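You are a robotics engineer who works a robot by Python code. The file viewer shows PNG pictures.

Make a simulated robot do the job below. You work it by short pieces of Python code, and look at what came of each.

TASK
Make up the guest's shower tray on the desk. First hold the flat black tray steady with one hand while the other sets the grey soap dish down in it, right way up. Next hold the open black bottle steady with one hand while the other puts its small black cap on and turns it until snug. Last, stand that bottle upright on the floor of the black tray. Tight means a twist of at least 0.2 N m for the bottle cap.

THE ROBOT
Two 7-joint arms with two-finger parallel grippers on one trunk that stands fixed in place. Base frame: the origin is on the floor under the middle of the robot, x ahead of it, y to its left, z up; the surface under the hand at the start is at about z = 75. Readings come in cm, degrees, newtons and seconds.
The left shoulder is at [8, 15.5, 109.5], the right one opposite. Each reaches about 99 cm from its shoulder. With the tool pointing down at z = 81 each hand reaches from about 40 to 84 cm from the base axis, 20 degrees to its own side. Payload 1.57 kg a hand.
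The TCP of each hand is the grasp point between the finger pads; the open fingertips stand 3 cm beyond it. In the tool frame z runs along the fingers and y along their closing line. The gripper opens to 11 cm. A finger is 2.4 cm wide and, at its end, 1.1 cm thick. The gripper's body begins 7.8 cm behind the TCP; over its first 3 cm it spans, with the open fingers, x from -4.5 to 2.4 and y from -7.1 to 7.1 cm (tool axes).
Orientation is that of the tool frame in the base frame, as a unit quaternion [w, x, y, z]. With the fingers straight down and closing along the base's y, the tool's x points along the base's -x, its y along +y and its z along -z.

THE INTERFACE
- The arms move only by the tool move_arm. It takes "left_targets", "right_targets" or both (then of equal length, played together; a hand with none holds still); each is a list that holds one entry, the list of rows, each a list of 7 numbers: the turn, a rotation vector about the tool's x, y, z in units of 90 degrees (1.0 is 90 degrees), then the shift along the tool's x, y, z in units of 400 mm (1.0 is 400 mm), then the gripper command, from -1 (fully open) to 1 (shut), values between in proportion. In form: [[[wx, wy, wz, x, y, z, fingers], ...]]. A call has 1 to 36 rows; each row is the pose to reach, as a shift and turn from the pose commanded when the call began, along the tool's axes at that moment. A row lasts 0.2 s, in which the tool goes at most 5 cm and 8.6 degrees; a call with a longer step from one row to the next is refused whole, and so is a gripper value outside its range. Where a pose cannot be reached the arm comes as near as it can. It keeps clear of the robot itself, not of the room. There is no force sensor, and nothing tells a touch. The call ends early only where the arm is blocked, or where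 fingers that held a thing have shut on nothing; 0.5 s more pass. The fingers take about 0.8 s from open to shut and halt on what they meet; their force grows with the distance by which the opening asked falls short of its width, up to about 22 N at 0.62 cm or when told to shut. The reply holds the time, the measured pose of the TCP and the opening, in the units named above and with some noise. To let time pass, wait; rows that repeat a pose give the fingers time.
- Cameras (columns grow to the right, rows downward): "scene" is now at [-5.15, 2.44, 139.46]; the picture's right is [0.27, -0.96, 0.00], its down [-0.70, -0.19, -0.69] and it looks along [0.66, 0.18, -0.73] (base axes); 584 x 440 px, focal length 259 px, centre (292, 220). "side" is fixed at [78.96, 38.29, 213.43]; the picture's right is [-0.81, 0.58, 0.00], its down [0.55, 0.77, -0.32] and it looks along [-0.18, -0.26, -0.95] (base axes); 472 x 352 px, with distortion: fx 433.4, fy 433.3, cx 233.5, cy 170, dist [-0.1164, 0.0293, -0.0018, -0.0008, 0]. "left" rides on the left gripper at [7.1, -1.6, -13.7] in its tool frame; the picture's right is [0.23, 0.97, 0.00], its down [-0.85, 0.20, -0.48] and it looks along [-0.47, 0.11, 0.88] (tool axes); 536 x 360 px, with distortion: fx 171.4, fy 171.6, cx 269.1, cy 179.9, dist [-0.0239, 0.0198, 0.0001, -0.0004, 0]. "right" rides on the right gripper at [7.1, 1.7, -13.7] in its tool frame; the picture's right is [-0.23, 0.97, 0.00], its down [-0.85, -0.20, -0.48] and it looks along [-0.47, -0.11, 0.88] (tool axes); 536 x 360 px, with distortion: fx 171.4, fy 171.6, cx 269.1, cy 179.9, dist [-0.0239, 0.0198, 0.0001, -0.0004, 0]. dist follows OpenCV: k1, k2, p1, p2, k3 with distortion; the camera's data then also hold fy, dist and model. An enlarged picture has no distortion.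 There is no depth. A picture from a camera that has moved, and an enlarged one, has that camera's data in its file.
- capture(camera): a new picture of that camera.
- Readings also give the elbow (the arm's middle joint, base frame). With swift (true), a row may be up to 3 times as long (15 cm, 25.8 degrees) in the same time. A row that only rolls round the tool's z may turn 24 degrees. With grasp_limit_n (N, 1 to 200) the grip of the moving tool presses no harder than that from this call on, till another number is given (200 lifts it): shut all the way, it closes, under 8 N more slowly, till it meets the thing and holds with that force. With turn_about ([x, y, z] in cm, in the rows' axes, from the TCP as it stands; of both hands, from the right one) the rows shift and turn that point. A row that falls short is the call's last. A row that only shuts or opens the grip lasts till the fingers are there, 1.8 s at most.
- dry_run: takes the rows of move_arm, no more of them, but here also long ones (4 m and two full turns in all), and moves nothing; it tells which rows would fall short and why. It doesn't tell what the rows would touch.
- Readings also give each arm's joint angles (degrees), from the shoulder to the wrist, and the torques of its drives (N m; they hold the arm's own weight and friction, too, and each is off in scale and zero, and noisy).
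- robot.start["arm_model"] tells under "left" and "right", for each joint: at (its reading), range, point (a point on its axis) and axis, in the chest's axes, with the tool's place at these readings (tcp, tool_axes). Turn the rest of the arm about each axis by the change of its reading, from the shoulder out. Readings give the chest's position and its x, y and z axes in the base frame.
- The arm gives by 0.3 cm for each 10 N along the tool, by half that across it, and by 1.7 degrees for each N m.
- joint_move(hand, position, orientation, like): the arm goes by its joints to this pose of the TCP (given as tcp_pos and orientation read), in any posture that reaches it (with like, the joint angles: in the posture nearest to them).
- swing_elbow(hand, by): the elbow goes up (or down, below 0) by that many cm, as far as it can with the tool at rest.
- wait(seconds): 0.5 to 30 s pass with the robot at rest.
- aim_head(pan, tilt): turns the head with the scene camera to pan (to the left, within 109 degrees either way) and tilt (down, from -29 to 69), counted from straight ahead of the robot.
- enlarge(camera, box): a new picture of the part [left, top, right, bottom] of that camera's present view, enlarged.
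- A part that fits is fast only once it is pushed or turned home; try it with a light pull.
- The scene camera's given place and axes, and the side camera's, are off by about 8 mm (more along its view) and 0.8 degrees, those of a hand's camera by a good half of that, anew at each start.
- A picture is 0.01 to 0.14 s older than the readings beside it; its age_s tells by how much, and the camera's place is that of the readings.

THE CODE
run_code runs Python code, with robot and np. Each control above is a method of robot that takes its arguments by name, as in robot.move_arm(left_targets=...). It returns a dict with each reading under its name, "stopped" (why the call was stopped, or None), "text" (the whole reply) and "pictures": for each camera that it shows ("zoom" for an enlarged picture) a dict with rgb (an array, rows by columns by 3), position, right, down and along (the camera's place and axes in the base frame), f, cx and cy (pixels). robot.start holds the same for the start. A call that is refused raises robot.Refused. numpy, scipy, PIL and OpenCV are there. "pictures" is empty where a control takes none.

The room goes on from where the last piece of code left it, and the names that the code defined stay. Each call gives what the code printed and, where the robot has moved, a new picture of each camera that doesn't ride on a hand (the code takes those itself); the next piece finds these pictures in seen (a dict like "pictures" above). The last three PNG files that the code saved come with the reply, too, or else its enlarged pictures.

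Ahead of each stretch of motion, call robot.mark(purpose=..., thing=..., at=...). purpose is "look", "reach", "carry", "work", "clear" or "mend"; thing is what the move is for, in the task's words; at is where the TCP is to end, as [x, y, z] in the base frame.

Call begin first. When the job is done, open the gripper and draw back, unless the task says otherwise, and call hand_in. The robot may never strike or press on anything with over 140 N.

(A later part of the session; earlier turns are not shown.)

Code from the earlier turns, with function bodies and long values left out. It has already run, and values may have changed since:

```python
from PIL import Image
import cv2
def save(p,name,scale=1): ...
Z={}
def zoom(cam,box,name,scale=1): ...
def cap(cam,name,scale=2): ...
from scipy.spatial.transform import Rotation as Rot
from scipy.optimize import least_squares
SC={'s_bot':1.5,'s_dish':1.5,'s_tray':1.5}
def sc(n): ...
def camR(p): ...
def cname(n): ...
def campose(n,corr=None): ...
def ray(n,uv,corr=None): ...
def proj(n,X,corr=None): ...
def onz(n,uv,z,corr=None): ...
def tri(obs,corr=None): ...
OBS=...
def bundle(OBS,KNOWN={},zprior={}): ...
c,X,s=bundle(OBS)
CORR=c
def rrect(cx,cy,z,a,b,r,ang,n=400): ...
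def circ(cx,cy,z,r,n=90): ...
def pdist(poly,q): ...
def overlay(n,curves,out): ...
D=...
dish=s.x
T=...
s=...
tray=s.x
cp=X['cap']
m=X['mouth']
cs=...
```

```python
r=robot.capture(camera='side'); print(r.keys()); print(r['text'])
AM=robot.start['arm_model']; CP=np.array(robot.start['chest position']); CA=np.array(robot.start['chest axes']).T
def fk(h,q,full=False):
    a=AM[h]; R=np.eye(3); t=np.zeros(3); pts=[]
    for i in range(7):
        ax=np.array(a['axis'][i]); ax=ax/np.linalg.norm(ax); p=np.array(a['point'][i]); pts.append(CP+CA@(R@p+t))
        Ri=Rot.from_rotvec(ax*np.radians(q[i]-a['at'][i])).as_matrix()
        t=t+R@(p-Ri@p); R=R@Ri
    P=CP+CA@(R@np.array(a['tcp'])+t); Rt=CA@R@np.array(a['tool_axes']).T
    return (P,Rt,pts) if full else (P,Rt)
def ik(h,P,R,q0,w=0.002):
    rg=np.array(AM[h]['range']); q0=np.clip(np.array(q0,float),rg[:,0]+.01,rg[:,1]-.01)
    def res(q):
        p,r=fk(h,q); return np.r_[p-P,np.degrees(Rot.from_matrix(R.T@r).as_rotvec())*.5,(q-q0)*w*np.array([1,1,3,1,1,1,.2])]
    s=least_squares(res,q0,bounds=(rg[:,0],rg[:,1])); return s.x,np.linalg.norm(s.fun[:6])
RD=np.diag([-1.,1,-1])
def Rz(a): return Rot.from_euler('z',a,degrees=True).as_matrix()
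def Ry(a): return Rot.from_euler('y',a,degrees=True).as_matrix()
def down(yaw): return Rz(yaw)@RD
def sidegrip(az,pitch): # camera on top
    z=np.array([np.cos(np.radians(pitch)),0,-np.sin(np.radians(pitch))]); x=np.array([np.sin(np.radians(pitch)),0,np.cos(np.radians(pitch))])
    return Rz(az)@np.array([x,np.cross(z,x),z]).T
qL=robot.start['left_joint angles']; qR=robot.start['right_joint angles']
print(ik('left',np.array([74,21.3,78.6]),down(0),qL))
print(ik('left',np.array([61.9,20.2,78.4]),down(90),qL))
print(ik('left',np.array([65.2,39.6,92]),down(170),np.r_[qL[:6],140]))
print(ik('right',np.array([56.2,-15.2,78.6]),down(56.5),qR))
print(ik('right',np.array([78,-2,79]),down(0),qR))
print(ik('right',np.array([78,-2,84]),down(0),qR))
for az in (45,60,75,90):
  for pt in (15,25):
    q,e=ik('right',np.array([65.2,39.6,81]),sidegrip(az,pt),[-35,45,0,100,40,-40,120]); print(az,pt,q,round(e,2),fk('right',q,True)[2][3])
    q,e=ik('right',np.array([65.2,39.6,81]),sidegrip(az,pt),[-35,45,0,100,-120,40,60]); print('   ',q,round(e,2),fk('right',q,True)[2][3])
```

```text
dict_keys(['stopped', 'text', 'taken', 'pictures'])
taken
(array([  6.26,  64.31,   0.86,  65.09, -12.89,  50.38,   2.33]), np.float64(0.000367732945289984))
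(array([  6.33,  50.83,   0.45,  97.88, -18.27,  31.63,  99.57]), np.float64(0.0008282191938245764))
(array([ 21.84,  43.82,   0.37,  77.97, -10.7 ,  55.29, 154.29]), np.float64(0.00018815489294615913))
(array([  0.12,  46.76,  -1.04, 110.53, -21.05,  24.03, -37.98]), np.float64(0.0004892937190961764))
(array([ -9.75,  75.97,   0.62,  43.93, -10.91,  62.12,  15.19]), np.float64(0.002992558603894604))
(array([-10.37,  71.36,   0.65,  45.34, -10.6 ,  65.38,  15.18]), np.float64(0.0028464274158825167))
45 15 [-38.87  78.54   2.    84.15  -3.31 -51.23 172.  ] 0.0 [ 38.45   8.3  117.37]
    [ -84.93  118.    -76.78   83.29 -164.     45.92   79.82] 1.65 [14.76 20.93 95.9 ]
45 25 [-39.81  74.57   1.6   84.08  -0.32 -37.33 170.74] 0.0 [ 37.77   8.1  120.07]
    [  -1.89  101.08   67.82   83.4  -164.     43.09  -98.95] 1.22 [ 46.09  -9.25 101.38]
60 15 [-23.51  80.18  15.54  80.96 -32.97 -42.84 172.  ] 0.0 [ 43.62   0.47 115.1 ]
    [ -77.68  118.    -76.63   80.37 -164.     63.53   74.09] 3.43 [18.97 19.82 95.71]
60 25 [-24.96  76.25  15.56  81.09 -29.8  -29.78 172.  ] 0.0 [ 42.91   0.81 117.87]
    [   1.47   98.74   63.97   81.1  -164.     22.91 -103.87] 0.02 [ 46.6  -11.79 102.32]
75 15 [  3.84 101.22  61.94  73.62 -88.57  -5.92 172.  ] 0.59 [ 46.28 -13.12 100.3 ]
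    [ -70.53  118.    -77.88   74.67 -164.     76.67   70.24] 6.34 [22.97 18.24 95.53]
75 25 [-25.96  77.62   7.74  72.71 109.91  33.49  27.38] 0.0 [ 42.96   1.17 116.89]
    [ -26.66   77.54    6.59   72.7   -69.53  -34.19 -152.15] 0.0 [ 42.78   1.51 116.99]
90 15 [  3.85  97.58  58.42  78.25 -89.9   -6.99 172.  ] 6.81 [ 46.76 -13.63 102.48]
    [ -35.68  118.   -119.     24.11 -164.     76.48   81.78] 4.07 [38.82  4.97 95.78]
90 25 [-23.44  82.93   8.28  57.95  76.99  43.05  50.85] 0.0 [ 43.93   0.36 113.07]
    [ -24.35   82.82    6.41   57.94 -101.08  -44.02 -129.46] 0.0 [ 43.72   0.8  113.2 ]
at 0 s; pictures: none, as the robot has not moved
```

```python
print('tv corner',tri({'scene0':(965,270),'side0':(155,236)}))
def q2R(q): return Rot.from_quat([q[1],q[2],q[3],q[0]]).as_matrix()
CMD={h:[np.array(robot.start[h+'_tcp_pos'],float),RD.copy(),-1.0] for h in('left','right')}
LAST=robot.start
def gw(w): return float(np.clip(1-2*w/11.0,-1,1))
def ease(n,ramp=0.3):
    t=np.linspace(0,1,1001); v=np.minimum(1,np.minimum(t,1-t)/ramp+0.15); s=np.cumsum(v); s=(s-s[0])/(s[-1]-s[0])
    return np.interp(np.arange(1,n+1)/n,t,s)
def bez(ctrl,s):
    ctrl=np.array(ctrl,float); t=np.linspace(0,1,400); P=np.repeat(ctrl[None],400,0)
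    while P.shape[1]>1: P=P[:,:-1]*(1-t)[:,None,None]+P[:,1:]*t[:,None,None]
    P=P[:,0]; L=np.r_[0,np.cumsum(np.linalg.norm(np.diff(P,axis=0),axis=1))]
    if L[-1]<1e-6: return np.repeat(P[:1],len(s),0)
    return np.stack([np.interp(np.array(s)*L[-1],L,P[:,i]) for i in range(3)],1)
def seg(start,ctrl,R1=None,g=None,n=10,rwin=(0,1),gwin=(0,1),ramp=0.3):
    P0,R0,g0=start; R1=R0 if R1 is None else R1; g=g0 if g is None else g
    s=ease(n,ramp); P=bez([P0]+list(ctrl),s); rv=Rot.from_matrix(R0.T@R1).as_rotvec(); t=np.arange(1,n+1)/n
    e=np.r_[0,ease(200,0.15)]; sr=np.interp(np.clip((t-rwin[0])/(rwin[1]-rwin[0]),0,1),np.linspace(0,1,201),e)
    sg=np.clip((t-gwin[0])/(gwin[1]-gwin[0]),0,1)
    return [[P[i],R0@Rot.from_rotvec(rv*sr[i]).as_matrix(),g0+(g-g0)*sg[i]] for i in range(n)]
def rows(h,path):
    P0,R0,_=CMD[h]; out=[]; prev=np.zeros(3)
    for P,R,g in path:
        rv=Rot.from_matrix(R0.T@R).as_rotvec(); a=np.linalg.norm(rv)
        if a>1e-6:
            alt=rv*(1-2*np.pi/a)
            if np.linalg.norm(alt-prev)<np.linalg.norm(rv-prev): rv=alt
        prev=rv
        out.append([float(v) for v in np.r_[rv/(np.pi/2),R0.T@(P-P0)/40.0,np.clip(g,-1,1)]])
    return [out]
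def args(left,right):
    n=max(len(left or []),len(right or [])); kw={}
    for h,p in(('left',left),('right',right)):
        if p: kw[h+'_targets']=rows(h,list(p)+[p[-1]]*(n-len(p)))
    return kw
def show(r):
    print('t',r.get('clock'),'stopped',r['stopped'])
    for h in('left','right'):
        P=np.array(r[h+'_tcp_pos']);R=q2R(r[h+'_orientation'])
        print(h,P,'err',P-CMD[h][0],'rot err',np.degrees(Rot.from_matrix(R@CMD[h][1].T).as_rotvec()),'w',r[h+'_gripper_width'],'\n   q',r[h+'_joint angles'],'tau',r[h+'_joint torques'])
def go(left=None,right=None,**kw):
    global LAST
    r=robot.move_arm(**args(left,right),**kw); LAST=r
    for h,p in(('left',left),('right',right)):
        if p: CMD[h]=[p[-1][0].copy(),p[-1][1].copy(),p[-1][2]]
    show(r)
    if r['stopped']: print(r['text'])
    return r
def dry(left=None,right=None):
    r=robot.dry_run(**args(left,right)); print(r['text']); return r
pl=seg(CMD['left'],[[69.65,18,102],[69.65,18,83.5]],down(90),gw(4),n=15,rwin=(0,.92))
pr=seg(CMD['right'],[[56.24,-15.2,98],[56.24,-15.2,84]],down(56.5),n=15,rwin=(0,.9))
dry(pl,pr);
```

```text
tv corner (array([ 85.42, -34.55,  97.52]), [0.16, 0.16])
every row is in reach
at 0 s; pictures: scene, side
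```

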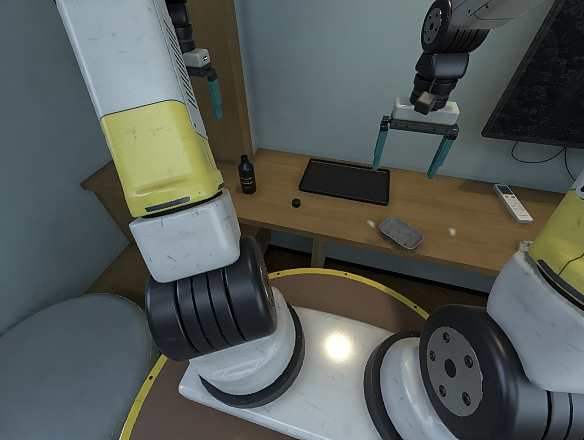

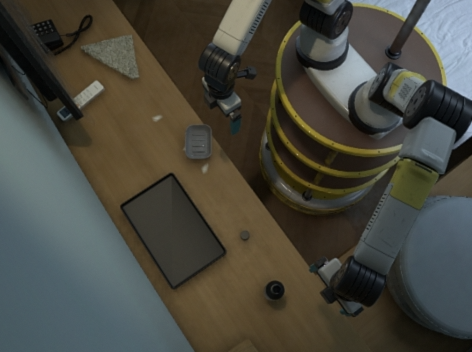

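```python
zoom('scene',[360,115,465,190],'s_fing0',2)
READ={'0':robot.start}
robot.mark(purpose='reach',thing='flat black tray (left hand) and grey soap dish (right hand)',at=[69.65,18,78.7])
READ['1']=go(pl,pr)
cap('left','left1');cap('right','right1');
zoom('scene',[270,130,450,265],'s_1',2);
```

```text
t 4.2 stopped None
left [69.48 17.83 83.73] err [-0.17 -0.17  0.23] rot err [-0.32  0.16  0.  ] w 3.98 
   q [-7.1, 53.9, -15.7, 81.4, 5.2, 45.4, 84.2] tau [-4.38, -27.64, -0.22, -5.6, -0.21, 0.09, -0.05]
right [ 56.25 -15.29  83.95] err [ 0.01 -0.09 -0.05] rot err [ 0.16 -0.05 -0.14] w 11.03 
   q [3.9, 39.5, 5.1, 112.3, -25.1, 30.4, -34.4] tau [-2.85, -21.94, 2.73, -4.71, -0.18, -0.03, -0.12]
at 4 s; pictures: scene, side, left1.png, right1.png, s_1.png
```

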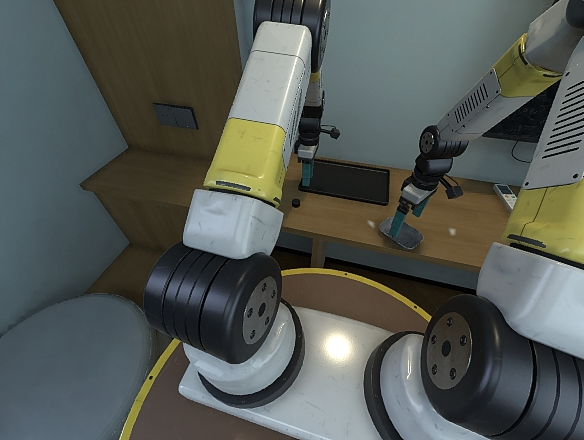

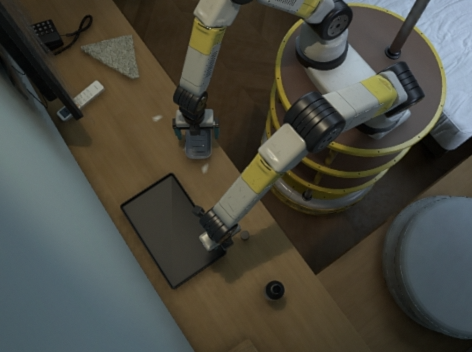

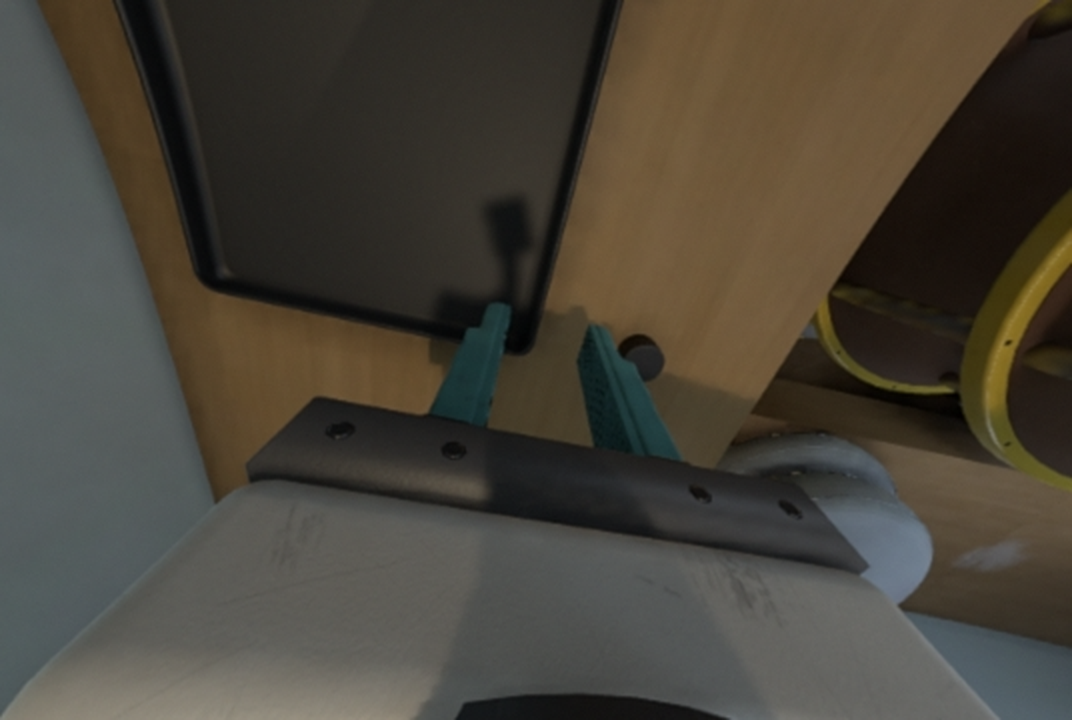

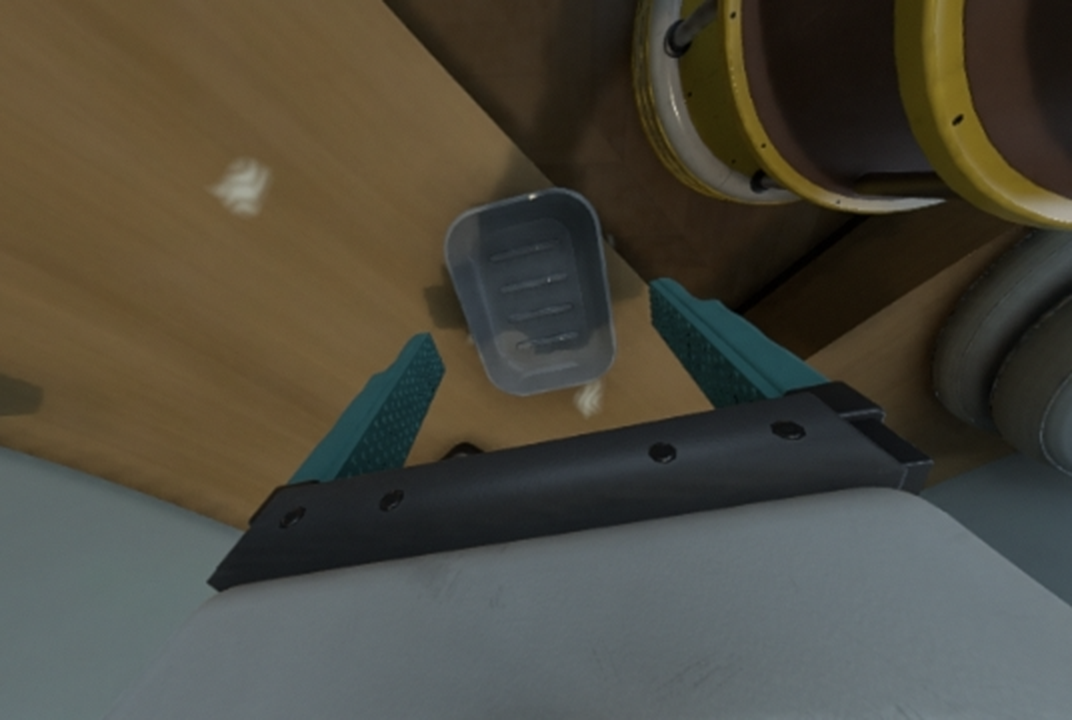

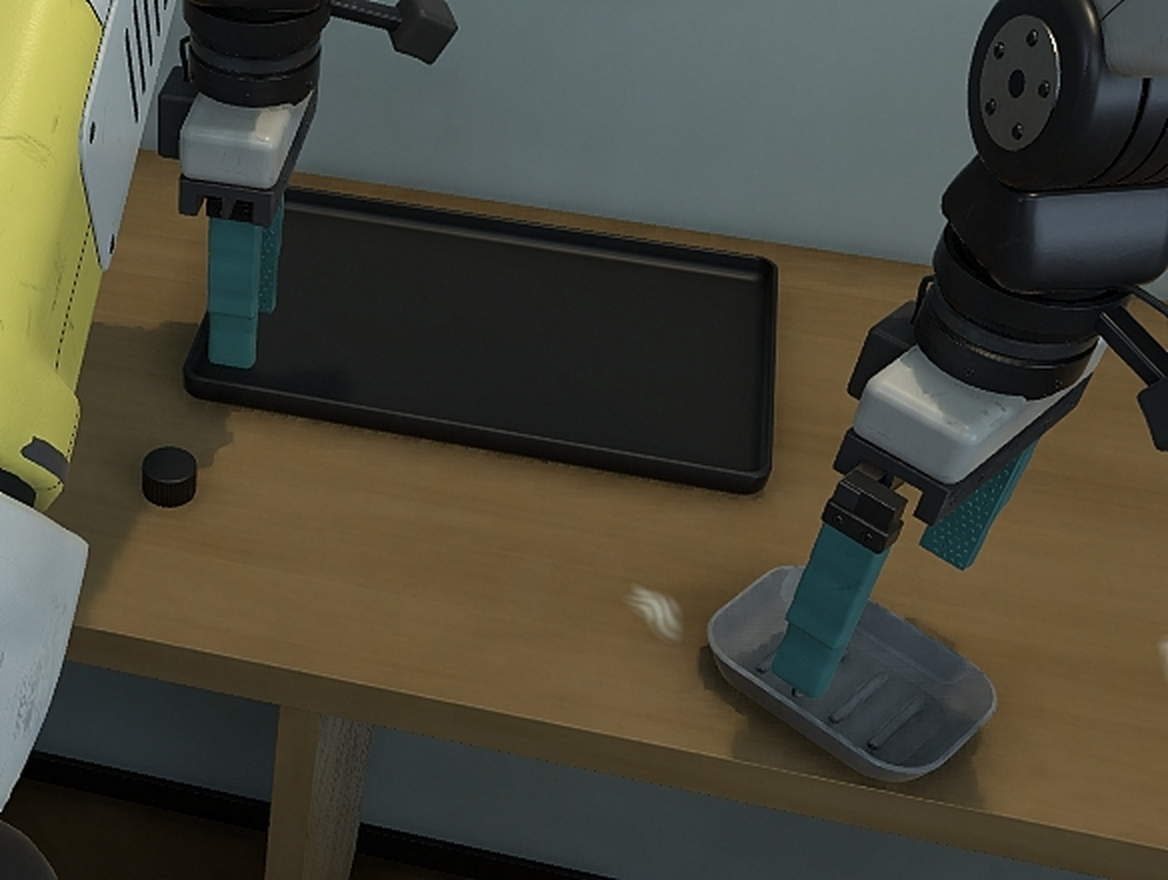

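```python
def fingers(h,r):
    P=np.array(r[h+'_tcp_pos']);R=q2R(r[h+'_orientation']);w=r[h+'_gripper_width']/2; out=[]
    for s in(1,-1):
        out.append(P+np.array([[1.2,s*w,3],[-1.2,s*w,3],[-1.2,s*(w+1.1),3],[1.2,s*(w+1.1),3],[1.2,s*w,3],[1.2,s*w,0]])@R.T)
    return out
zoom('left',[220,110,350,200],'l_1',2);zoom('right',[180,85,360,215],'r_1',2)
trc=[rrect(*tray[:5],1.2,tray[5]),rrect(*tray[:2],75,*tray[3:5],1.2,tray[5])]
overlay('l_1',trc+cs[:2]+fingers('left',LAST),'a.png')
overlay('r_1',[rrect(*dish)]+fingers('right',LAST)+[np.array([X['r1n'],X['r1f']]),np.array([X['r4n'],X['r4f']])],'b.png')
overlay('s_1',fingers('left',LAST)+fingers('right',LAST),'c.png')
print(Z['l_1']['position'],Z['left1']['position'],Z['r_1']['position'],Z['right1']['position'])
print(Z['l_bot']['position'],Z['left0']['position'],Z['l_tray']['position'])
```

```text
[71.25 10.88 97.4 ] [71.25 10.88 97.4 ] [ 50.87 -20.29  97.91] [ 50.87 -20.29  97.91]
[ 49.48  44.96 123.4 ] [ 49.48  44.96 123.4 ] [ 49.48  44.96 123.4 ]
at 4 s; pictures: a.png, b.png, c.png
```

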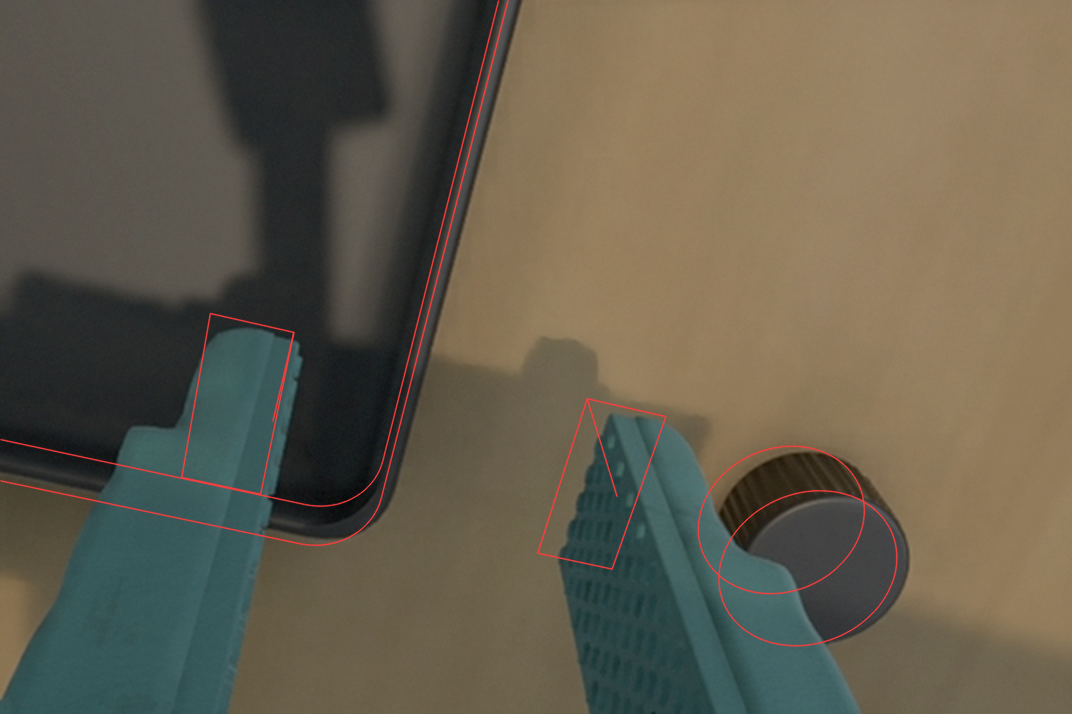

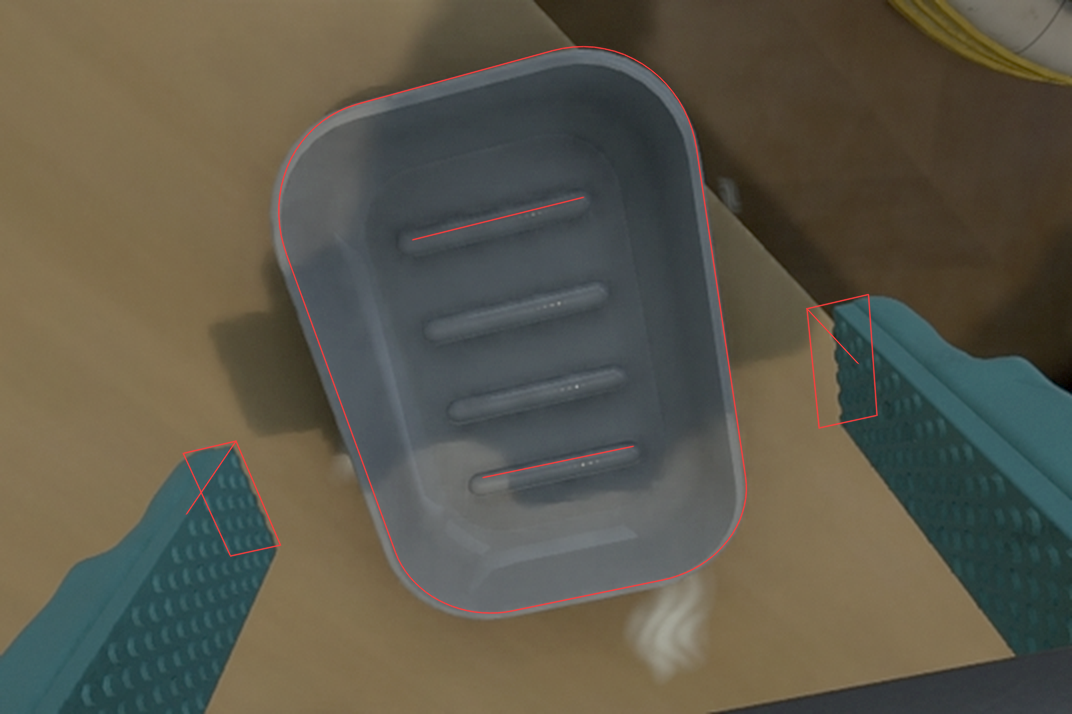

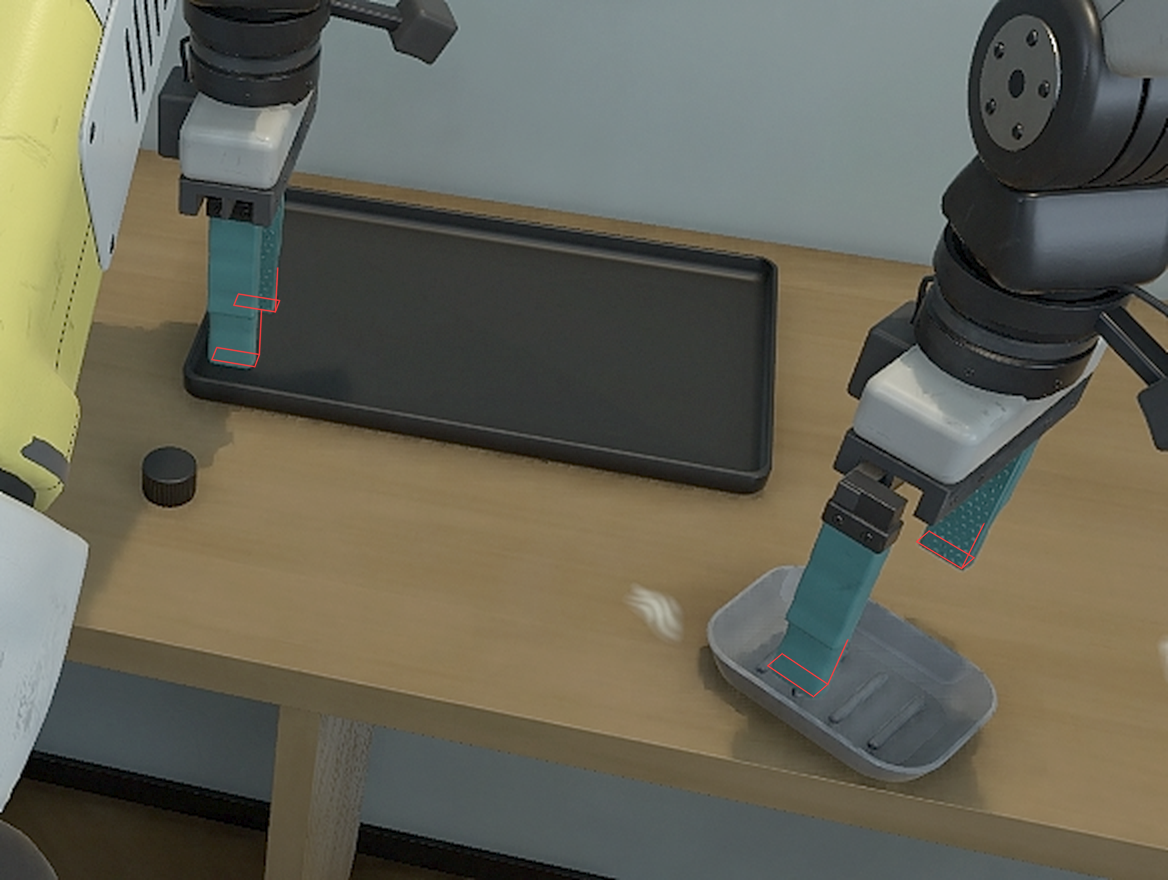

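```python
zoom('scene',[275,150,345,215],'s_1l',2); zoom('scene',[370,190,450,255],'s_1r',2); save(Z['s_fing0'],'s_fing0.png',2)
```

```text
at 4 s; pictures: s_1l.png, s_1r.png, s_fing0.png
```

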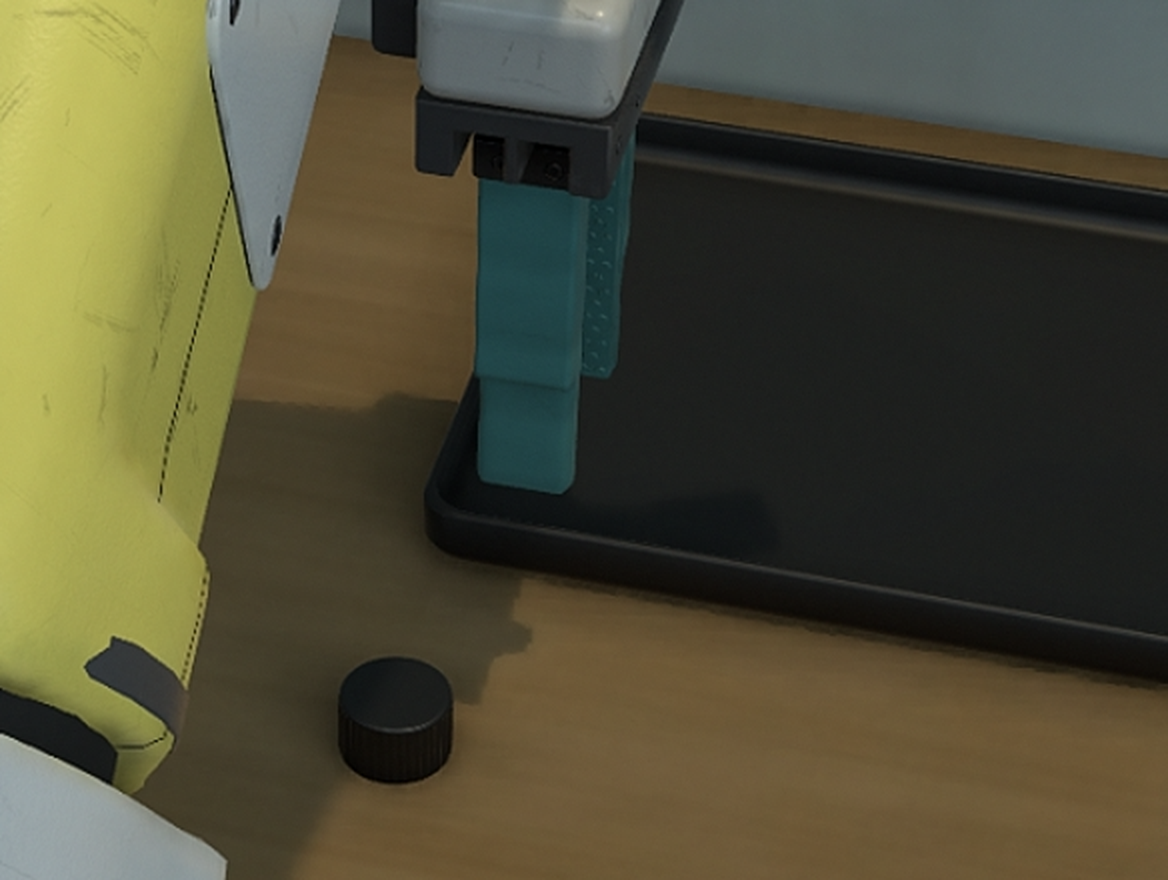

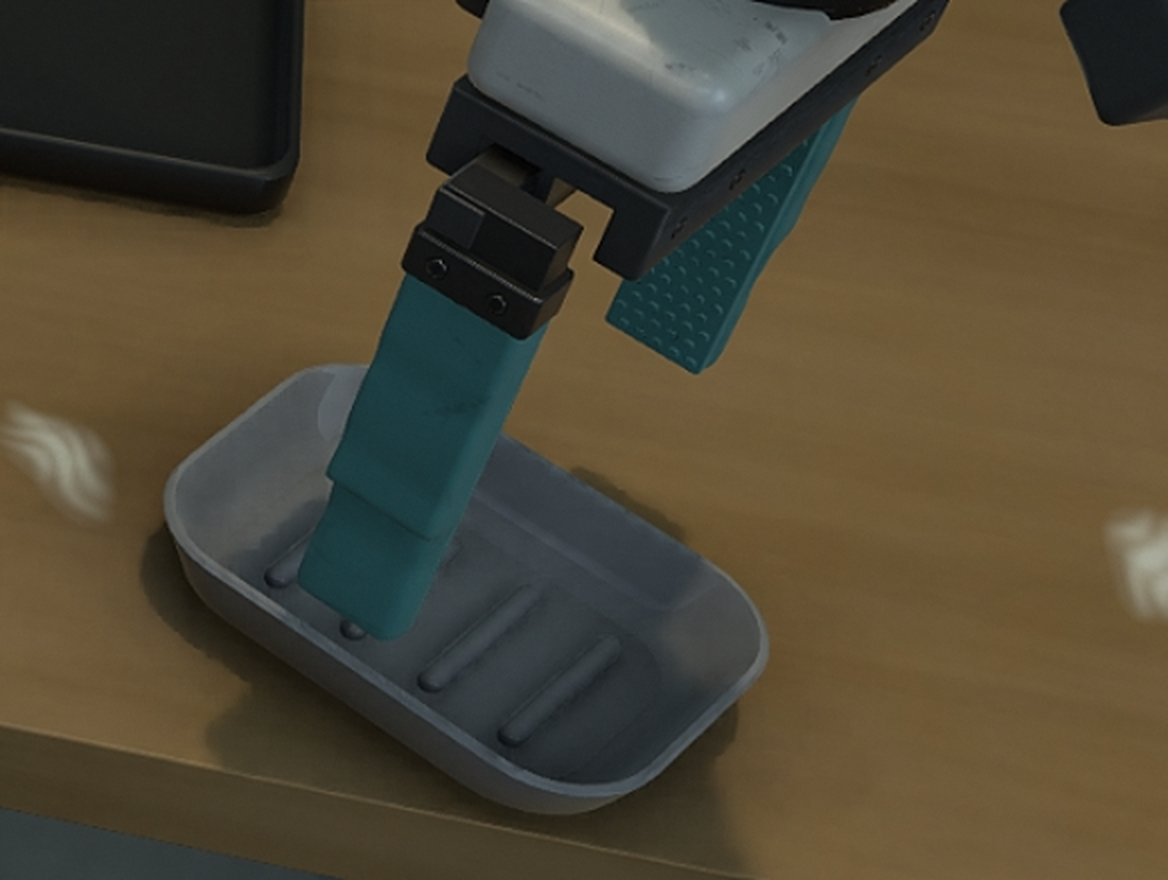

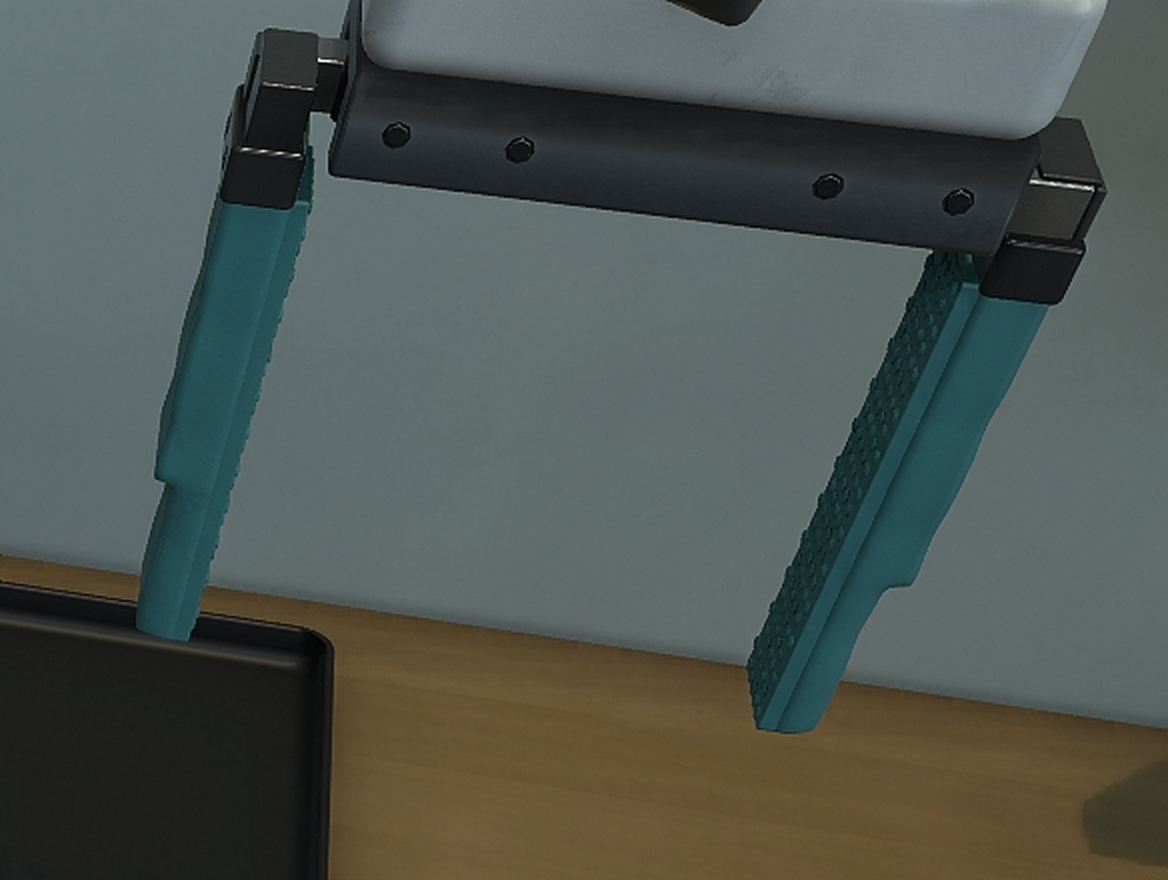

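```python
WHEN={n:'0' for n in Z}
for n in ['left1','right1','s_1','l_1','r_1','s_1l','s_1r']: WHEN[n]='1'
OBS['cap'].update({'l_1':(823,571),'s_1l':(396,692)})
OBS['r1n']['r_1']=(629,453);OBS['r1f']['r_1']=(481,484);OBS['r4n']['r_1']=(579,203);OBS['r4f']['r_1']=(411,243)
OBS['smudge']['r_1']=(668,628)
# tool-fixed observations: (picture, hand, kind, sx, sy, uv)
TO=[('l_1','left','tip',1,-1,(297,341)),('l_1','left','tip',1,1,(609,415)),('l_1','left','tip',-1,1,(560,558)),('l_bot','left','tip',1,-1,(660,402)),
('r_1','right','tip',1,-1,(234,444)),('r_1','right','tip',-1,-1,(277,552)),('r_1','right','tip',1,1,(834,307)),('r_1','right','tip',-1,1,(840,422)),
('r_dish','right','tip',1,-1,(196,473)),('r_dish','right','tip',-1,-1,(265,632)),
('s_1r','right','tip',1,-1,(696,374)),('s_1r','right','tip',-1,-1,(607,321)),('s_1l','left','tip',1,-1,(609,378)),
('s_fing0','right','tip',1,1,(189,640)),('s_fing0','right','tip',1,-1,(759,729)),('s_fing0','right','tip',-1,-1,(748,668))]
for n,h,uvs in[('s_fing0','right',[(396,134),(519,149),(828,186),(958,201)]),('right0','right',[(788,430),(662,453),(391,500),(292,517)]),('left0','left',[(791,508),(700,494),(454,450),(340,430)])]:
    for (a,b),uv in zip([(1,1),(0,1),(0,-1),(1,-1)],uvs): TO.append((n,h,'screw',a,b,uv))
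def hpose(w,h,d=None):
    r=READ[w];P=np.array(r[h+'_tcp_pos'],float);R=q2R(r[h+'_orientation'])
    if d is not None: P=P+d[:3];R=Rot.from_rotvec(np.radians(d[3:])).as_matrix()@R
    return P,R
def bundle2(OBS,TO,extra=None,ex0=()):
    ks=list(OBS); X0=np.array([tri(OBS[k])[0] for k in ks]); hs=[(w,h) for w in sorted(set(WHEN.values())) for h in('left','right')]
    sig={'s':[.6,.6,1,.6,.6,.6],'t':[.6,.6,1,.6,.6,.6],'l':[.3,.3,.5,.35,.35,.35],'r':[.3,.3,.5,.35,.35,.35]}
    tp0=np.array([1.15,0.05,3.0,2.4,-7.9,3.0,5.5]);ts=np.array([.08,.08,.05,.3,1,1,1])
    nh=6*len(hs); ne=len(ex0)
    def unpack(x): return {c:x[6*i:6*i+6] for i,c in enumerate('stlr')},x[24:31],dict(zip(hs,x[31:31+nh].reshape(-1,6))),x[31+nh:31+nh+ne],x[31+nh+ne:].reshape(-1,3)
    def res(x):
        c,tp,dh,ex,X=unpack(x); r=[c[k]/np.array(sig[k]) for k in 'stlr']+[(tp-tp0)/ts]+[d/np.array([.04]*3+[.1]*3) for d in dh.values()]
        HP={k:(hpose(*k),hpose(*k,dh[k])) for k in hs}
        def pj(n,P):
            if cname(n) in 'lr':
                (P0,R0),(P1,R1)=HP[(WHEN[n],'left' if cname(n)=='l' else 'right')]; P=(P-P1)@R1@R0.T+P0
            return proj(n,P,c)
        for k,P in zip(ks,X):
            for n,uv in OBS[k].items():
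                pxcm=Z[n]['f']*sc(n)/np.linalg.norm(P-Z[n]['position'])
                r.append((pj(n,P)-uv)/np.hypot(1.2,(0.15 if k[:2] in('tr','sm') else 0.03)*pxcm))
        for n,h,kind,a,b,uv in TO:
            P,R=HP[(WHEN[n],h)][1]; w=READ[WHEN[n]][h+'_gripper_width']/2
            q=[a*tp[0],b*(w+tp[1]),tp[2]] if kind=='tip' else [tp[3],b*tp[5+a],tp[4]]
            P=P+R@q; pxcm=Z[n]['f']*sc(n)/np.linalg.norm(P-Z[n]['position'])
            r.append((pj(n,P)-uv)/np.hypot(1.2,0.025*pxcm))
        if extra: r+=extra(pj,ex,HP,dict(zip(ks,X)))
        return np.concatenate(r)
    s=least_squares(res,np.r_[np.concatenate([CORR[k] for k in 'stlr']),tp0,np.zeros(nh),ex0,X0.ravel()],loss='soft_l1')
    c,tp,dh,ex,X=unpack(s.x); sd=unpack(np.sqrt(np.diag(np.linalg.inv(s.jac.T@s.jac))))
    print('cost',s.cost,len(s.fun),'tp',tp);print(c);print(sd[0]);print(dh);print('ex',ex,sd[3])
    for k,P,e in zip(ks,X,sd[4]): print(k,P,e)
    return c,dict(zip(ks,X)),dh,ex
CORR,X,DH,_=bundle2(OBS,TO)
D['r_1']=[(460,77),(580,49),(697,140),(730,355),(747,490),(600,600),(490,618),(370,505),(310,335),(272,215)]
s=least_squares(lambda x:np.concatenate([pdist(proj(n,rrect(*x)),q) for n,q in D.items()]),dish); dish=s.x; print('dish',dish,np.abs(s.fun).mean())
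print('rim',onz('l_1',(512,2),76.5),onz('l_1',(424,350),76.5),'outer',onz('l_1',(522,2),76.4),onz('l_1',(432,350),76.4))
```

```text
cost 64.62861577339909 201 tp [ 1.14  0.1   2.99  2.42 -8.8   2.52  4.59]
{'s': array([-0.1 , -0.15,  1.89,  0.3 , -0.32,  0.  ]), 't': array([ 0.21, -0.33, -0.14,  0.29, -0.42, -0.77]), 'l': array([-0.61, -0.15, -0.1 ,  0.39,  0.44, -0.15]), 'r': array([-0.32, -0.22,  0.71, -0.56,  0.43,  0.6 ])}
{'s': array([0.18, 0.17, 0.14, 0.11, 0.11, 0.09]), 't': array([0.56, 0.62, 0.3 , 0.24, 0.23, 0.16]), 'l': array([0.05, 0.06, 0.09, 0.16, 0.21, 0.13]), 'r': array([0.03, 0.05, 0.08, 0.14, 0.09, 0.11])}
{('0', 'left'): array([ 0.01, -0.  ,  0.02, -0.28, -0.04, -0.05]), ('0', 'right'): array([-0.  , -0.02,  0.  , -0.04,  0.  , -0.04]), ('1', 'left'): array([-0.03, -0.  , -0.01, -0.01,  0.01,  0.02]), ('1', 'right'): array([ 0.01,  0.03, -0.01, -0.01, -0.  ,  0.04])}
ex [] []
cap [62.05 20.05 76.85] [0.06 0.04 0.08]
mouth [65.22 39.33 89.8 ] [0.09 0.05 0.12]
r1n [ 56.66 -11.48  75.63] [0.06 0.05 0.09]
r1f [ 59.95 -13.67  75.58] [0.06 0.05 0.1 ]
r4n [ 53.18 -16.69  75.62] [0.06 0.06 0.1 ]
r4f [ 56.44 -18.89  75.71] [0.07 0.06 0.12]
trNR [ 70.11 -11.04  76.51] [0.12 0.12 0.16]
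trNL [70.02 21.04 76.48] [0.14 0.1  0.18]
trFR [ 90.08 -10.96  76.77] [0.17 0.18 0.2 ]
trFL [89.85 21.18 76.78] [0.2  0.14 0.25]
smudge [59.83 -6.39 75.01] [0.1  0.09 0.14]
dish [ 56.54 -15.16  77.24   6.23   4.43   2.45  56.61] 1.5400584899137328
rim [69.78 12.52 76.5 ] [69.75 17.91 76.5 ] outer [69.63 12.49 76.4 ] [69.61 17.91 76.4 ]
at 4 s; pictures: none, as the robot has not moved
```

```python
def grip(p,g): return [[p[-1][0].copy(),p[-1][1].copy(),g]]
pl=seg(CMD['left'],[[69.95,18,78.6]],n=5); pl+=grip(pl,1.0)
pr=seg(CMD['right'],[[56.47,-15.1,78.8]],n=5); pr+=grip(pr,1.0)
robot.mark(purpose='reach',thing='flat black tray (left hand) and grey soap dish (right hand)',at=[69.95,18,78.6])
READ['2']=go(pl,pr,grasp_limit_n=14)
zoom('left',[220,110,350,200],'l_2',2);zoom('right',[180,60,360,215],'r_2',2);zoom('scene',[270,130,450,265],'s_2',2);
```

```text
t 7.8 stopped None
left [69.81 18.01 78.7 ] err [-0.14  0.01  0.1 ] rot err [-0.08  0.08  0.16] w 0.37 
   q [-5.9, 59.1, -15.2, 79.8, 6.0, 41.7, 83.7] tau [-5.24, -28.6, -0.09, -5.89, -0.19, 0.1, -0.06]
right [ 56.34 -15.31  78.98] err [-0.13 -0.21  0.18] rot err [ 0.15  0.21 -0.04] w 8.97 
   q [3.1, 45.9, 2.8, 111.1, -26.9, 25.2, -33.0] tau [-2.9, -23.02, 2.61, -4.02, -0.31, -0.1, -0.12]
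at 8 s; pictures: scene, side, l_2.png, r_2.png, s_2.png
```

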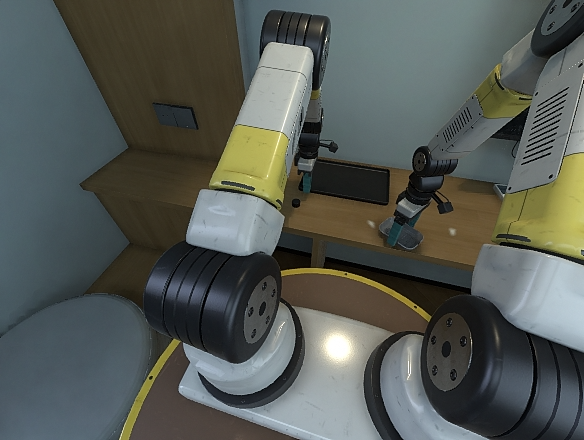

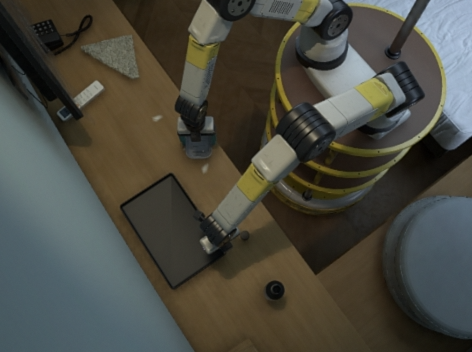

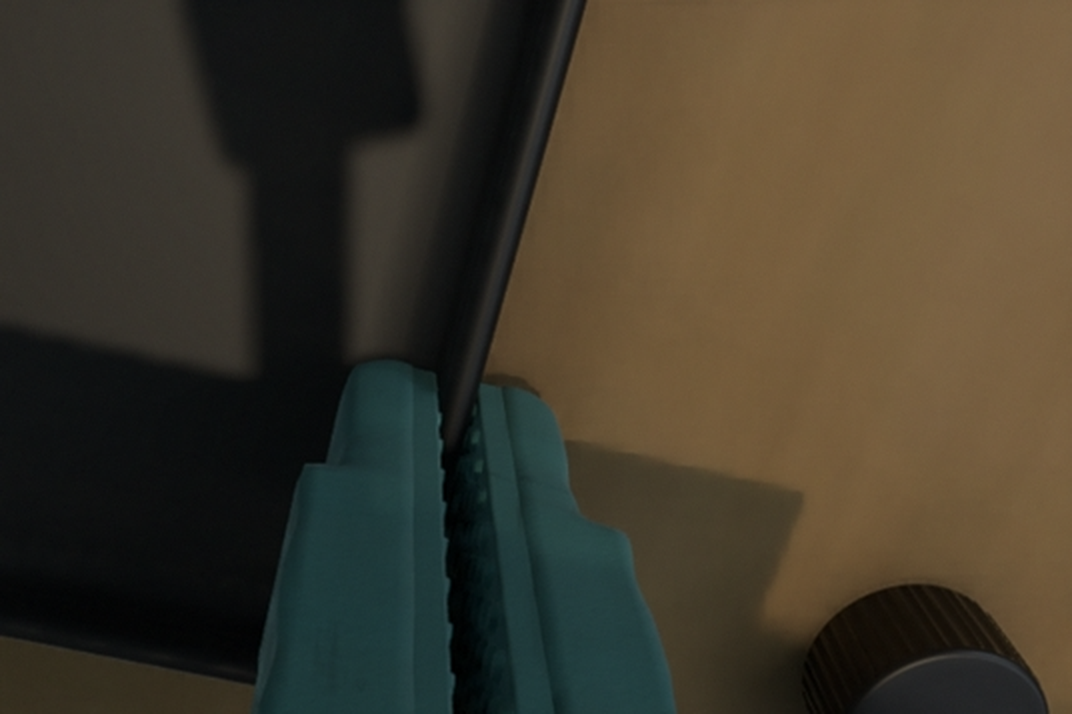

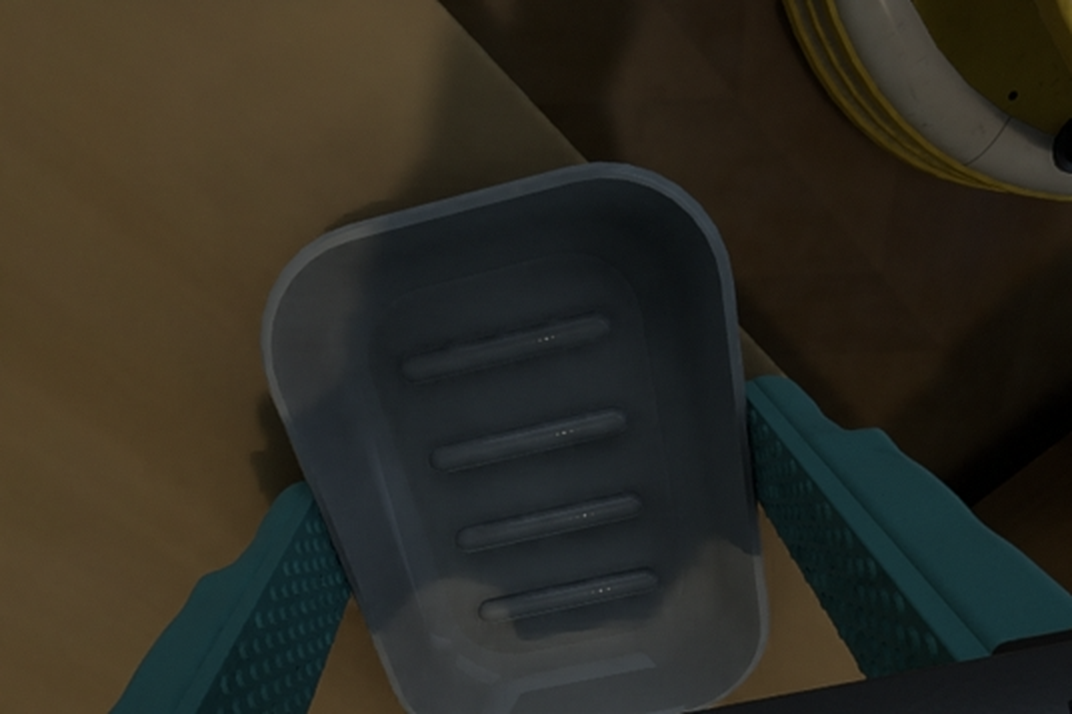

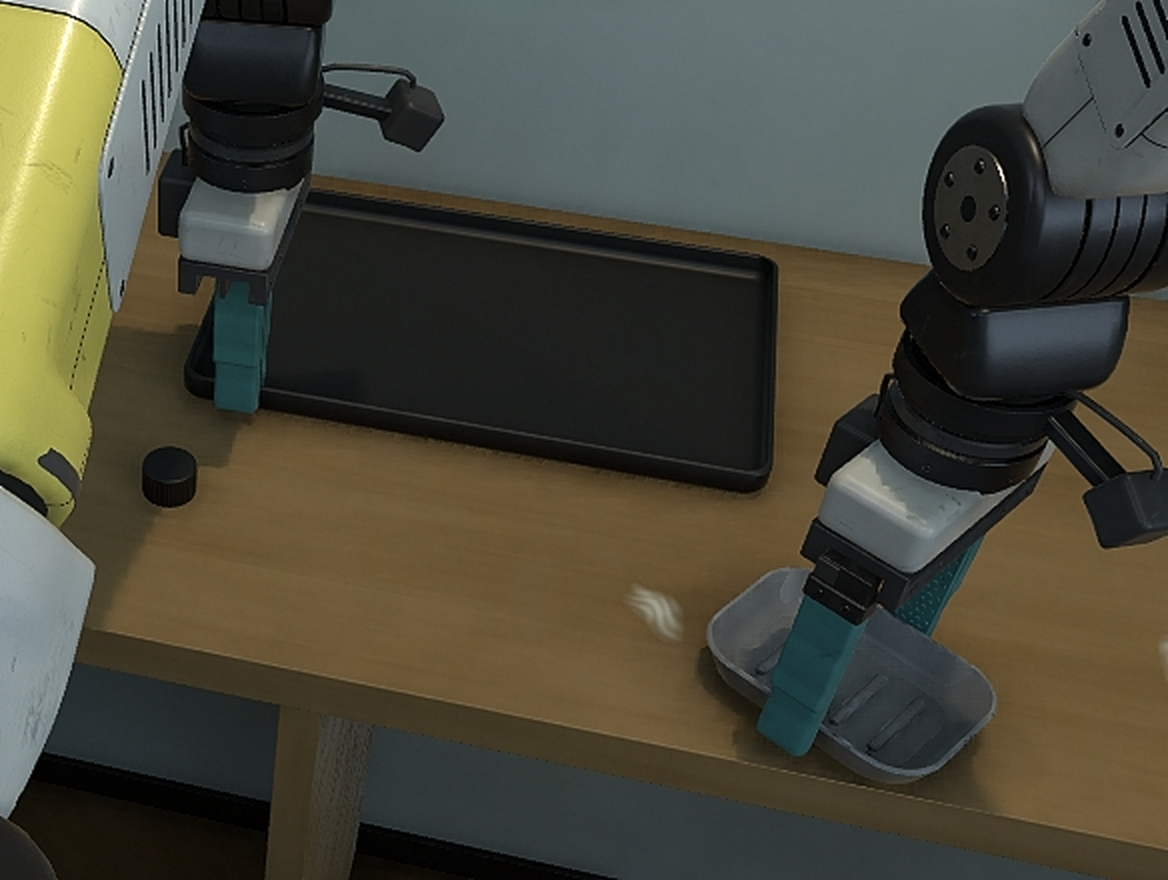

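```python
zoom('left',[290,160,390,230],'l_2c',2)
pr=seg(CMD['right'],[[56.5,-15.1,88],[79.4,-2.7,89],[79.4,-2.7,80.4]],down(90),n=15,rwin=(.12,.85))
pr+=seg(pr[-1],[[79.4,-2.7,79.15]],n=3)
r=robot.dry_run(**args(None,pr)); print(r['text'])
if 'every row' in r['text']:
    robot.mark(purpose='carry',thing='grey soap dish',at=[79.4,-2.7,79.15])
    READ['3']=go(None,pr)
    zoom('right',[180,60,360,215],'r_3',2);zoom('scene',[290,135,400,218],'s_3',2);
```

```text
every row is in reach
t 11.6 stopped None
left [69.82 18.01 78.7 ] err [-0.13  0.01  0.1 ] rot err [-0.24  0.08  0.  ] w 0.37 
   q [-5.9, 59.0, -15.2, 79.9, 6.0, 41.7, 83.6] tau [-4.01, -28.36, 0.28, -6.29, -0.14, 0.08, -0.12]
right [79.41 -2.87 79.37] err [ 0.01 -0.17  0.22] rot err [ 0.    0.   -0.16] w 8.97 
   q [-4.0, 78.0, 16.7, 39.8, -27.8, 66.5, -70.1] tau [-4.65, -30.16, 3.26, -7.0, -0.22, -0.24, -0.12]
at 12 s; pictures: scene, side, l_2c.png, r_3.png, s_3.png
```

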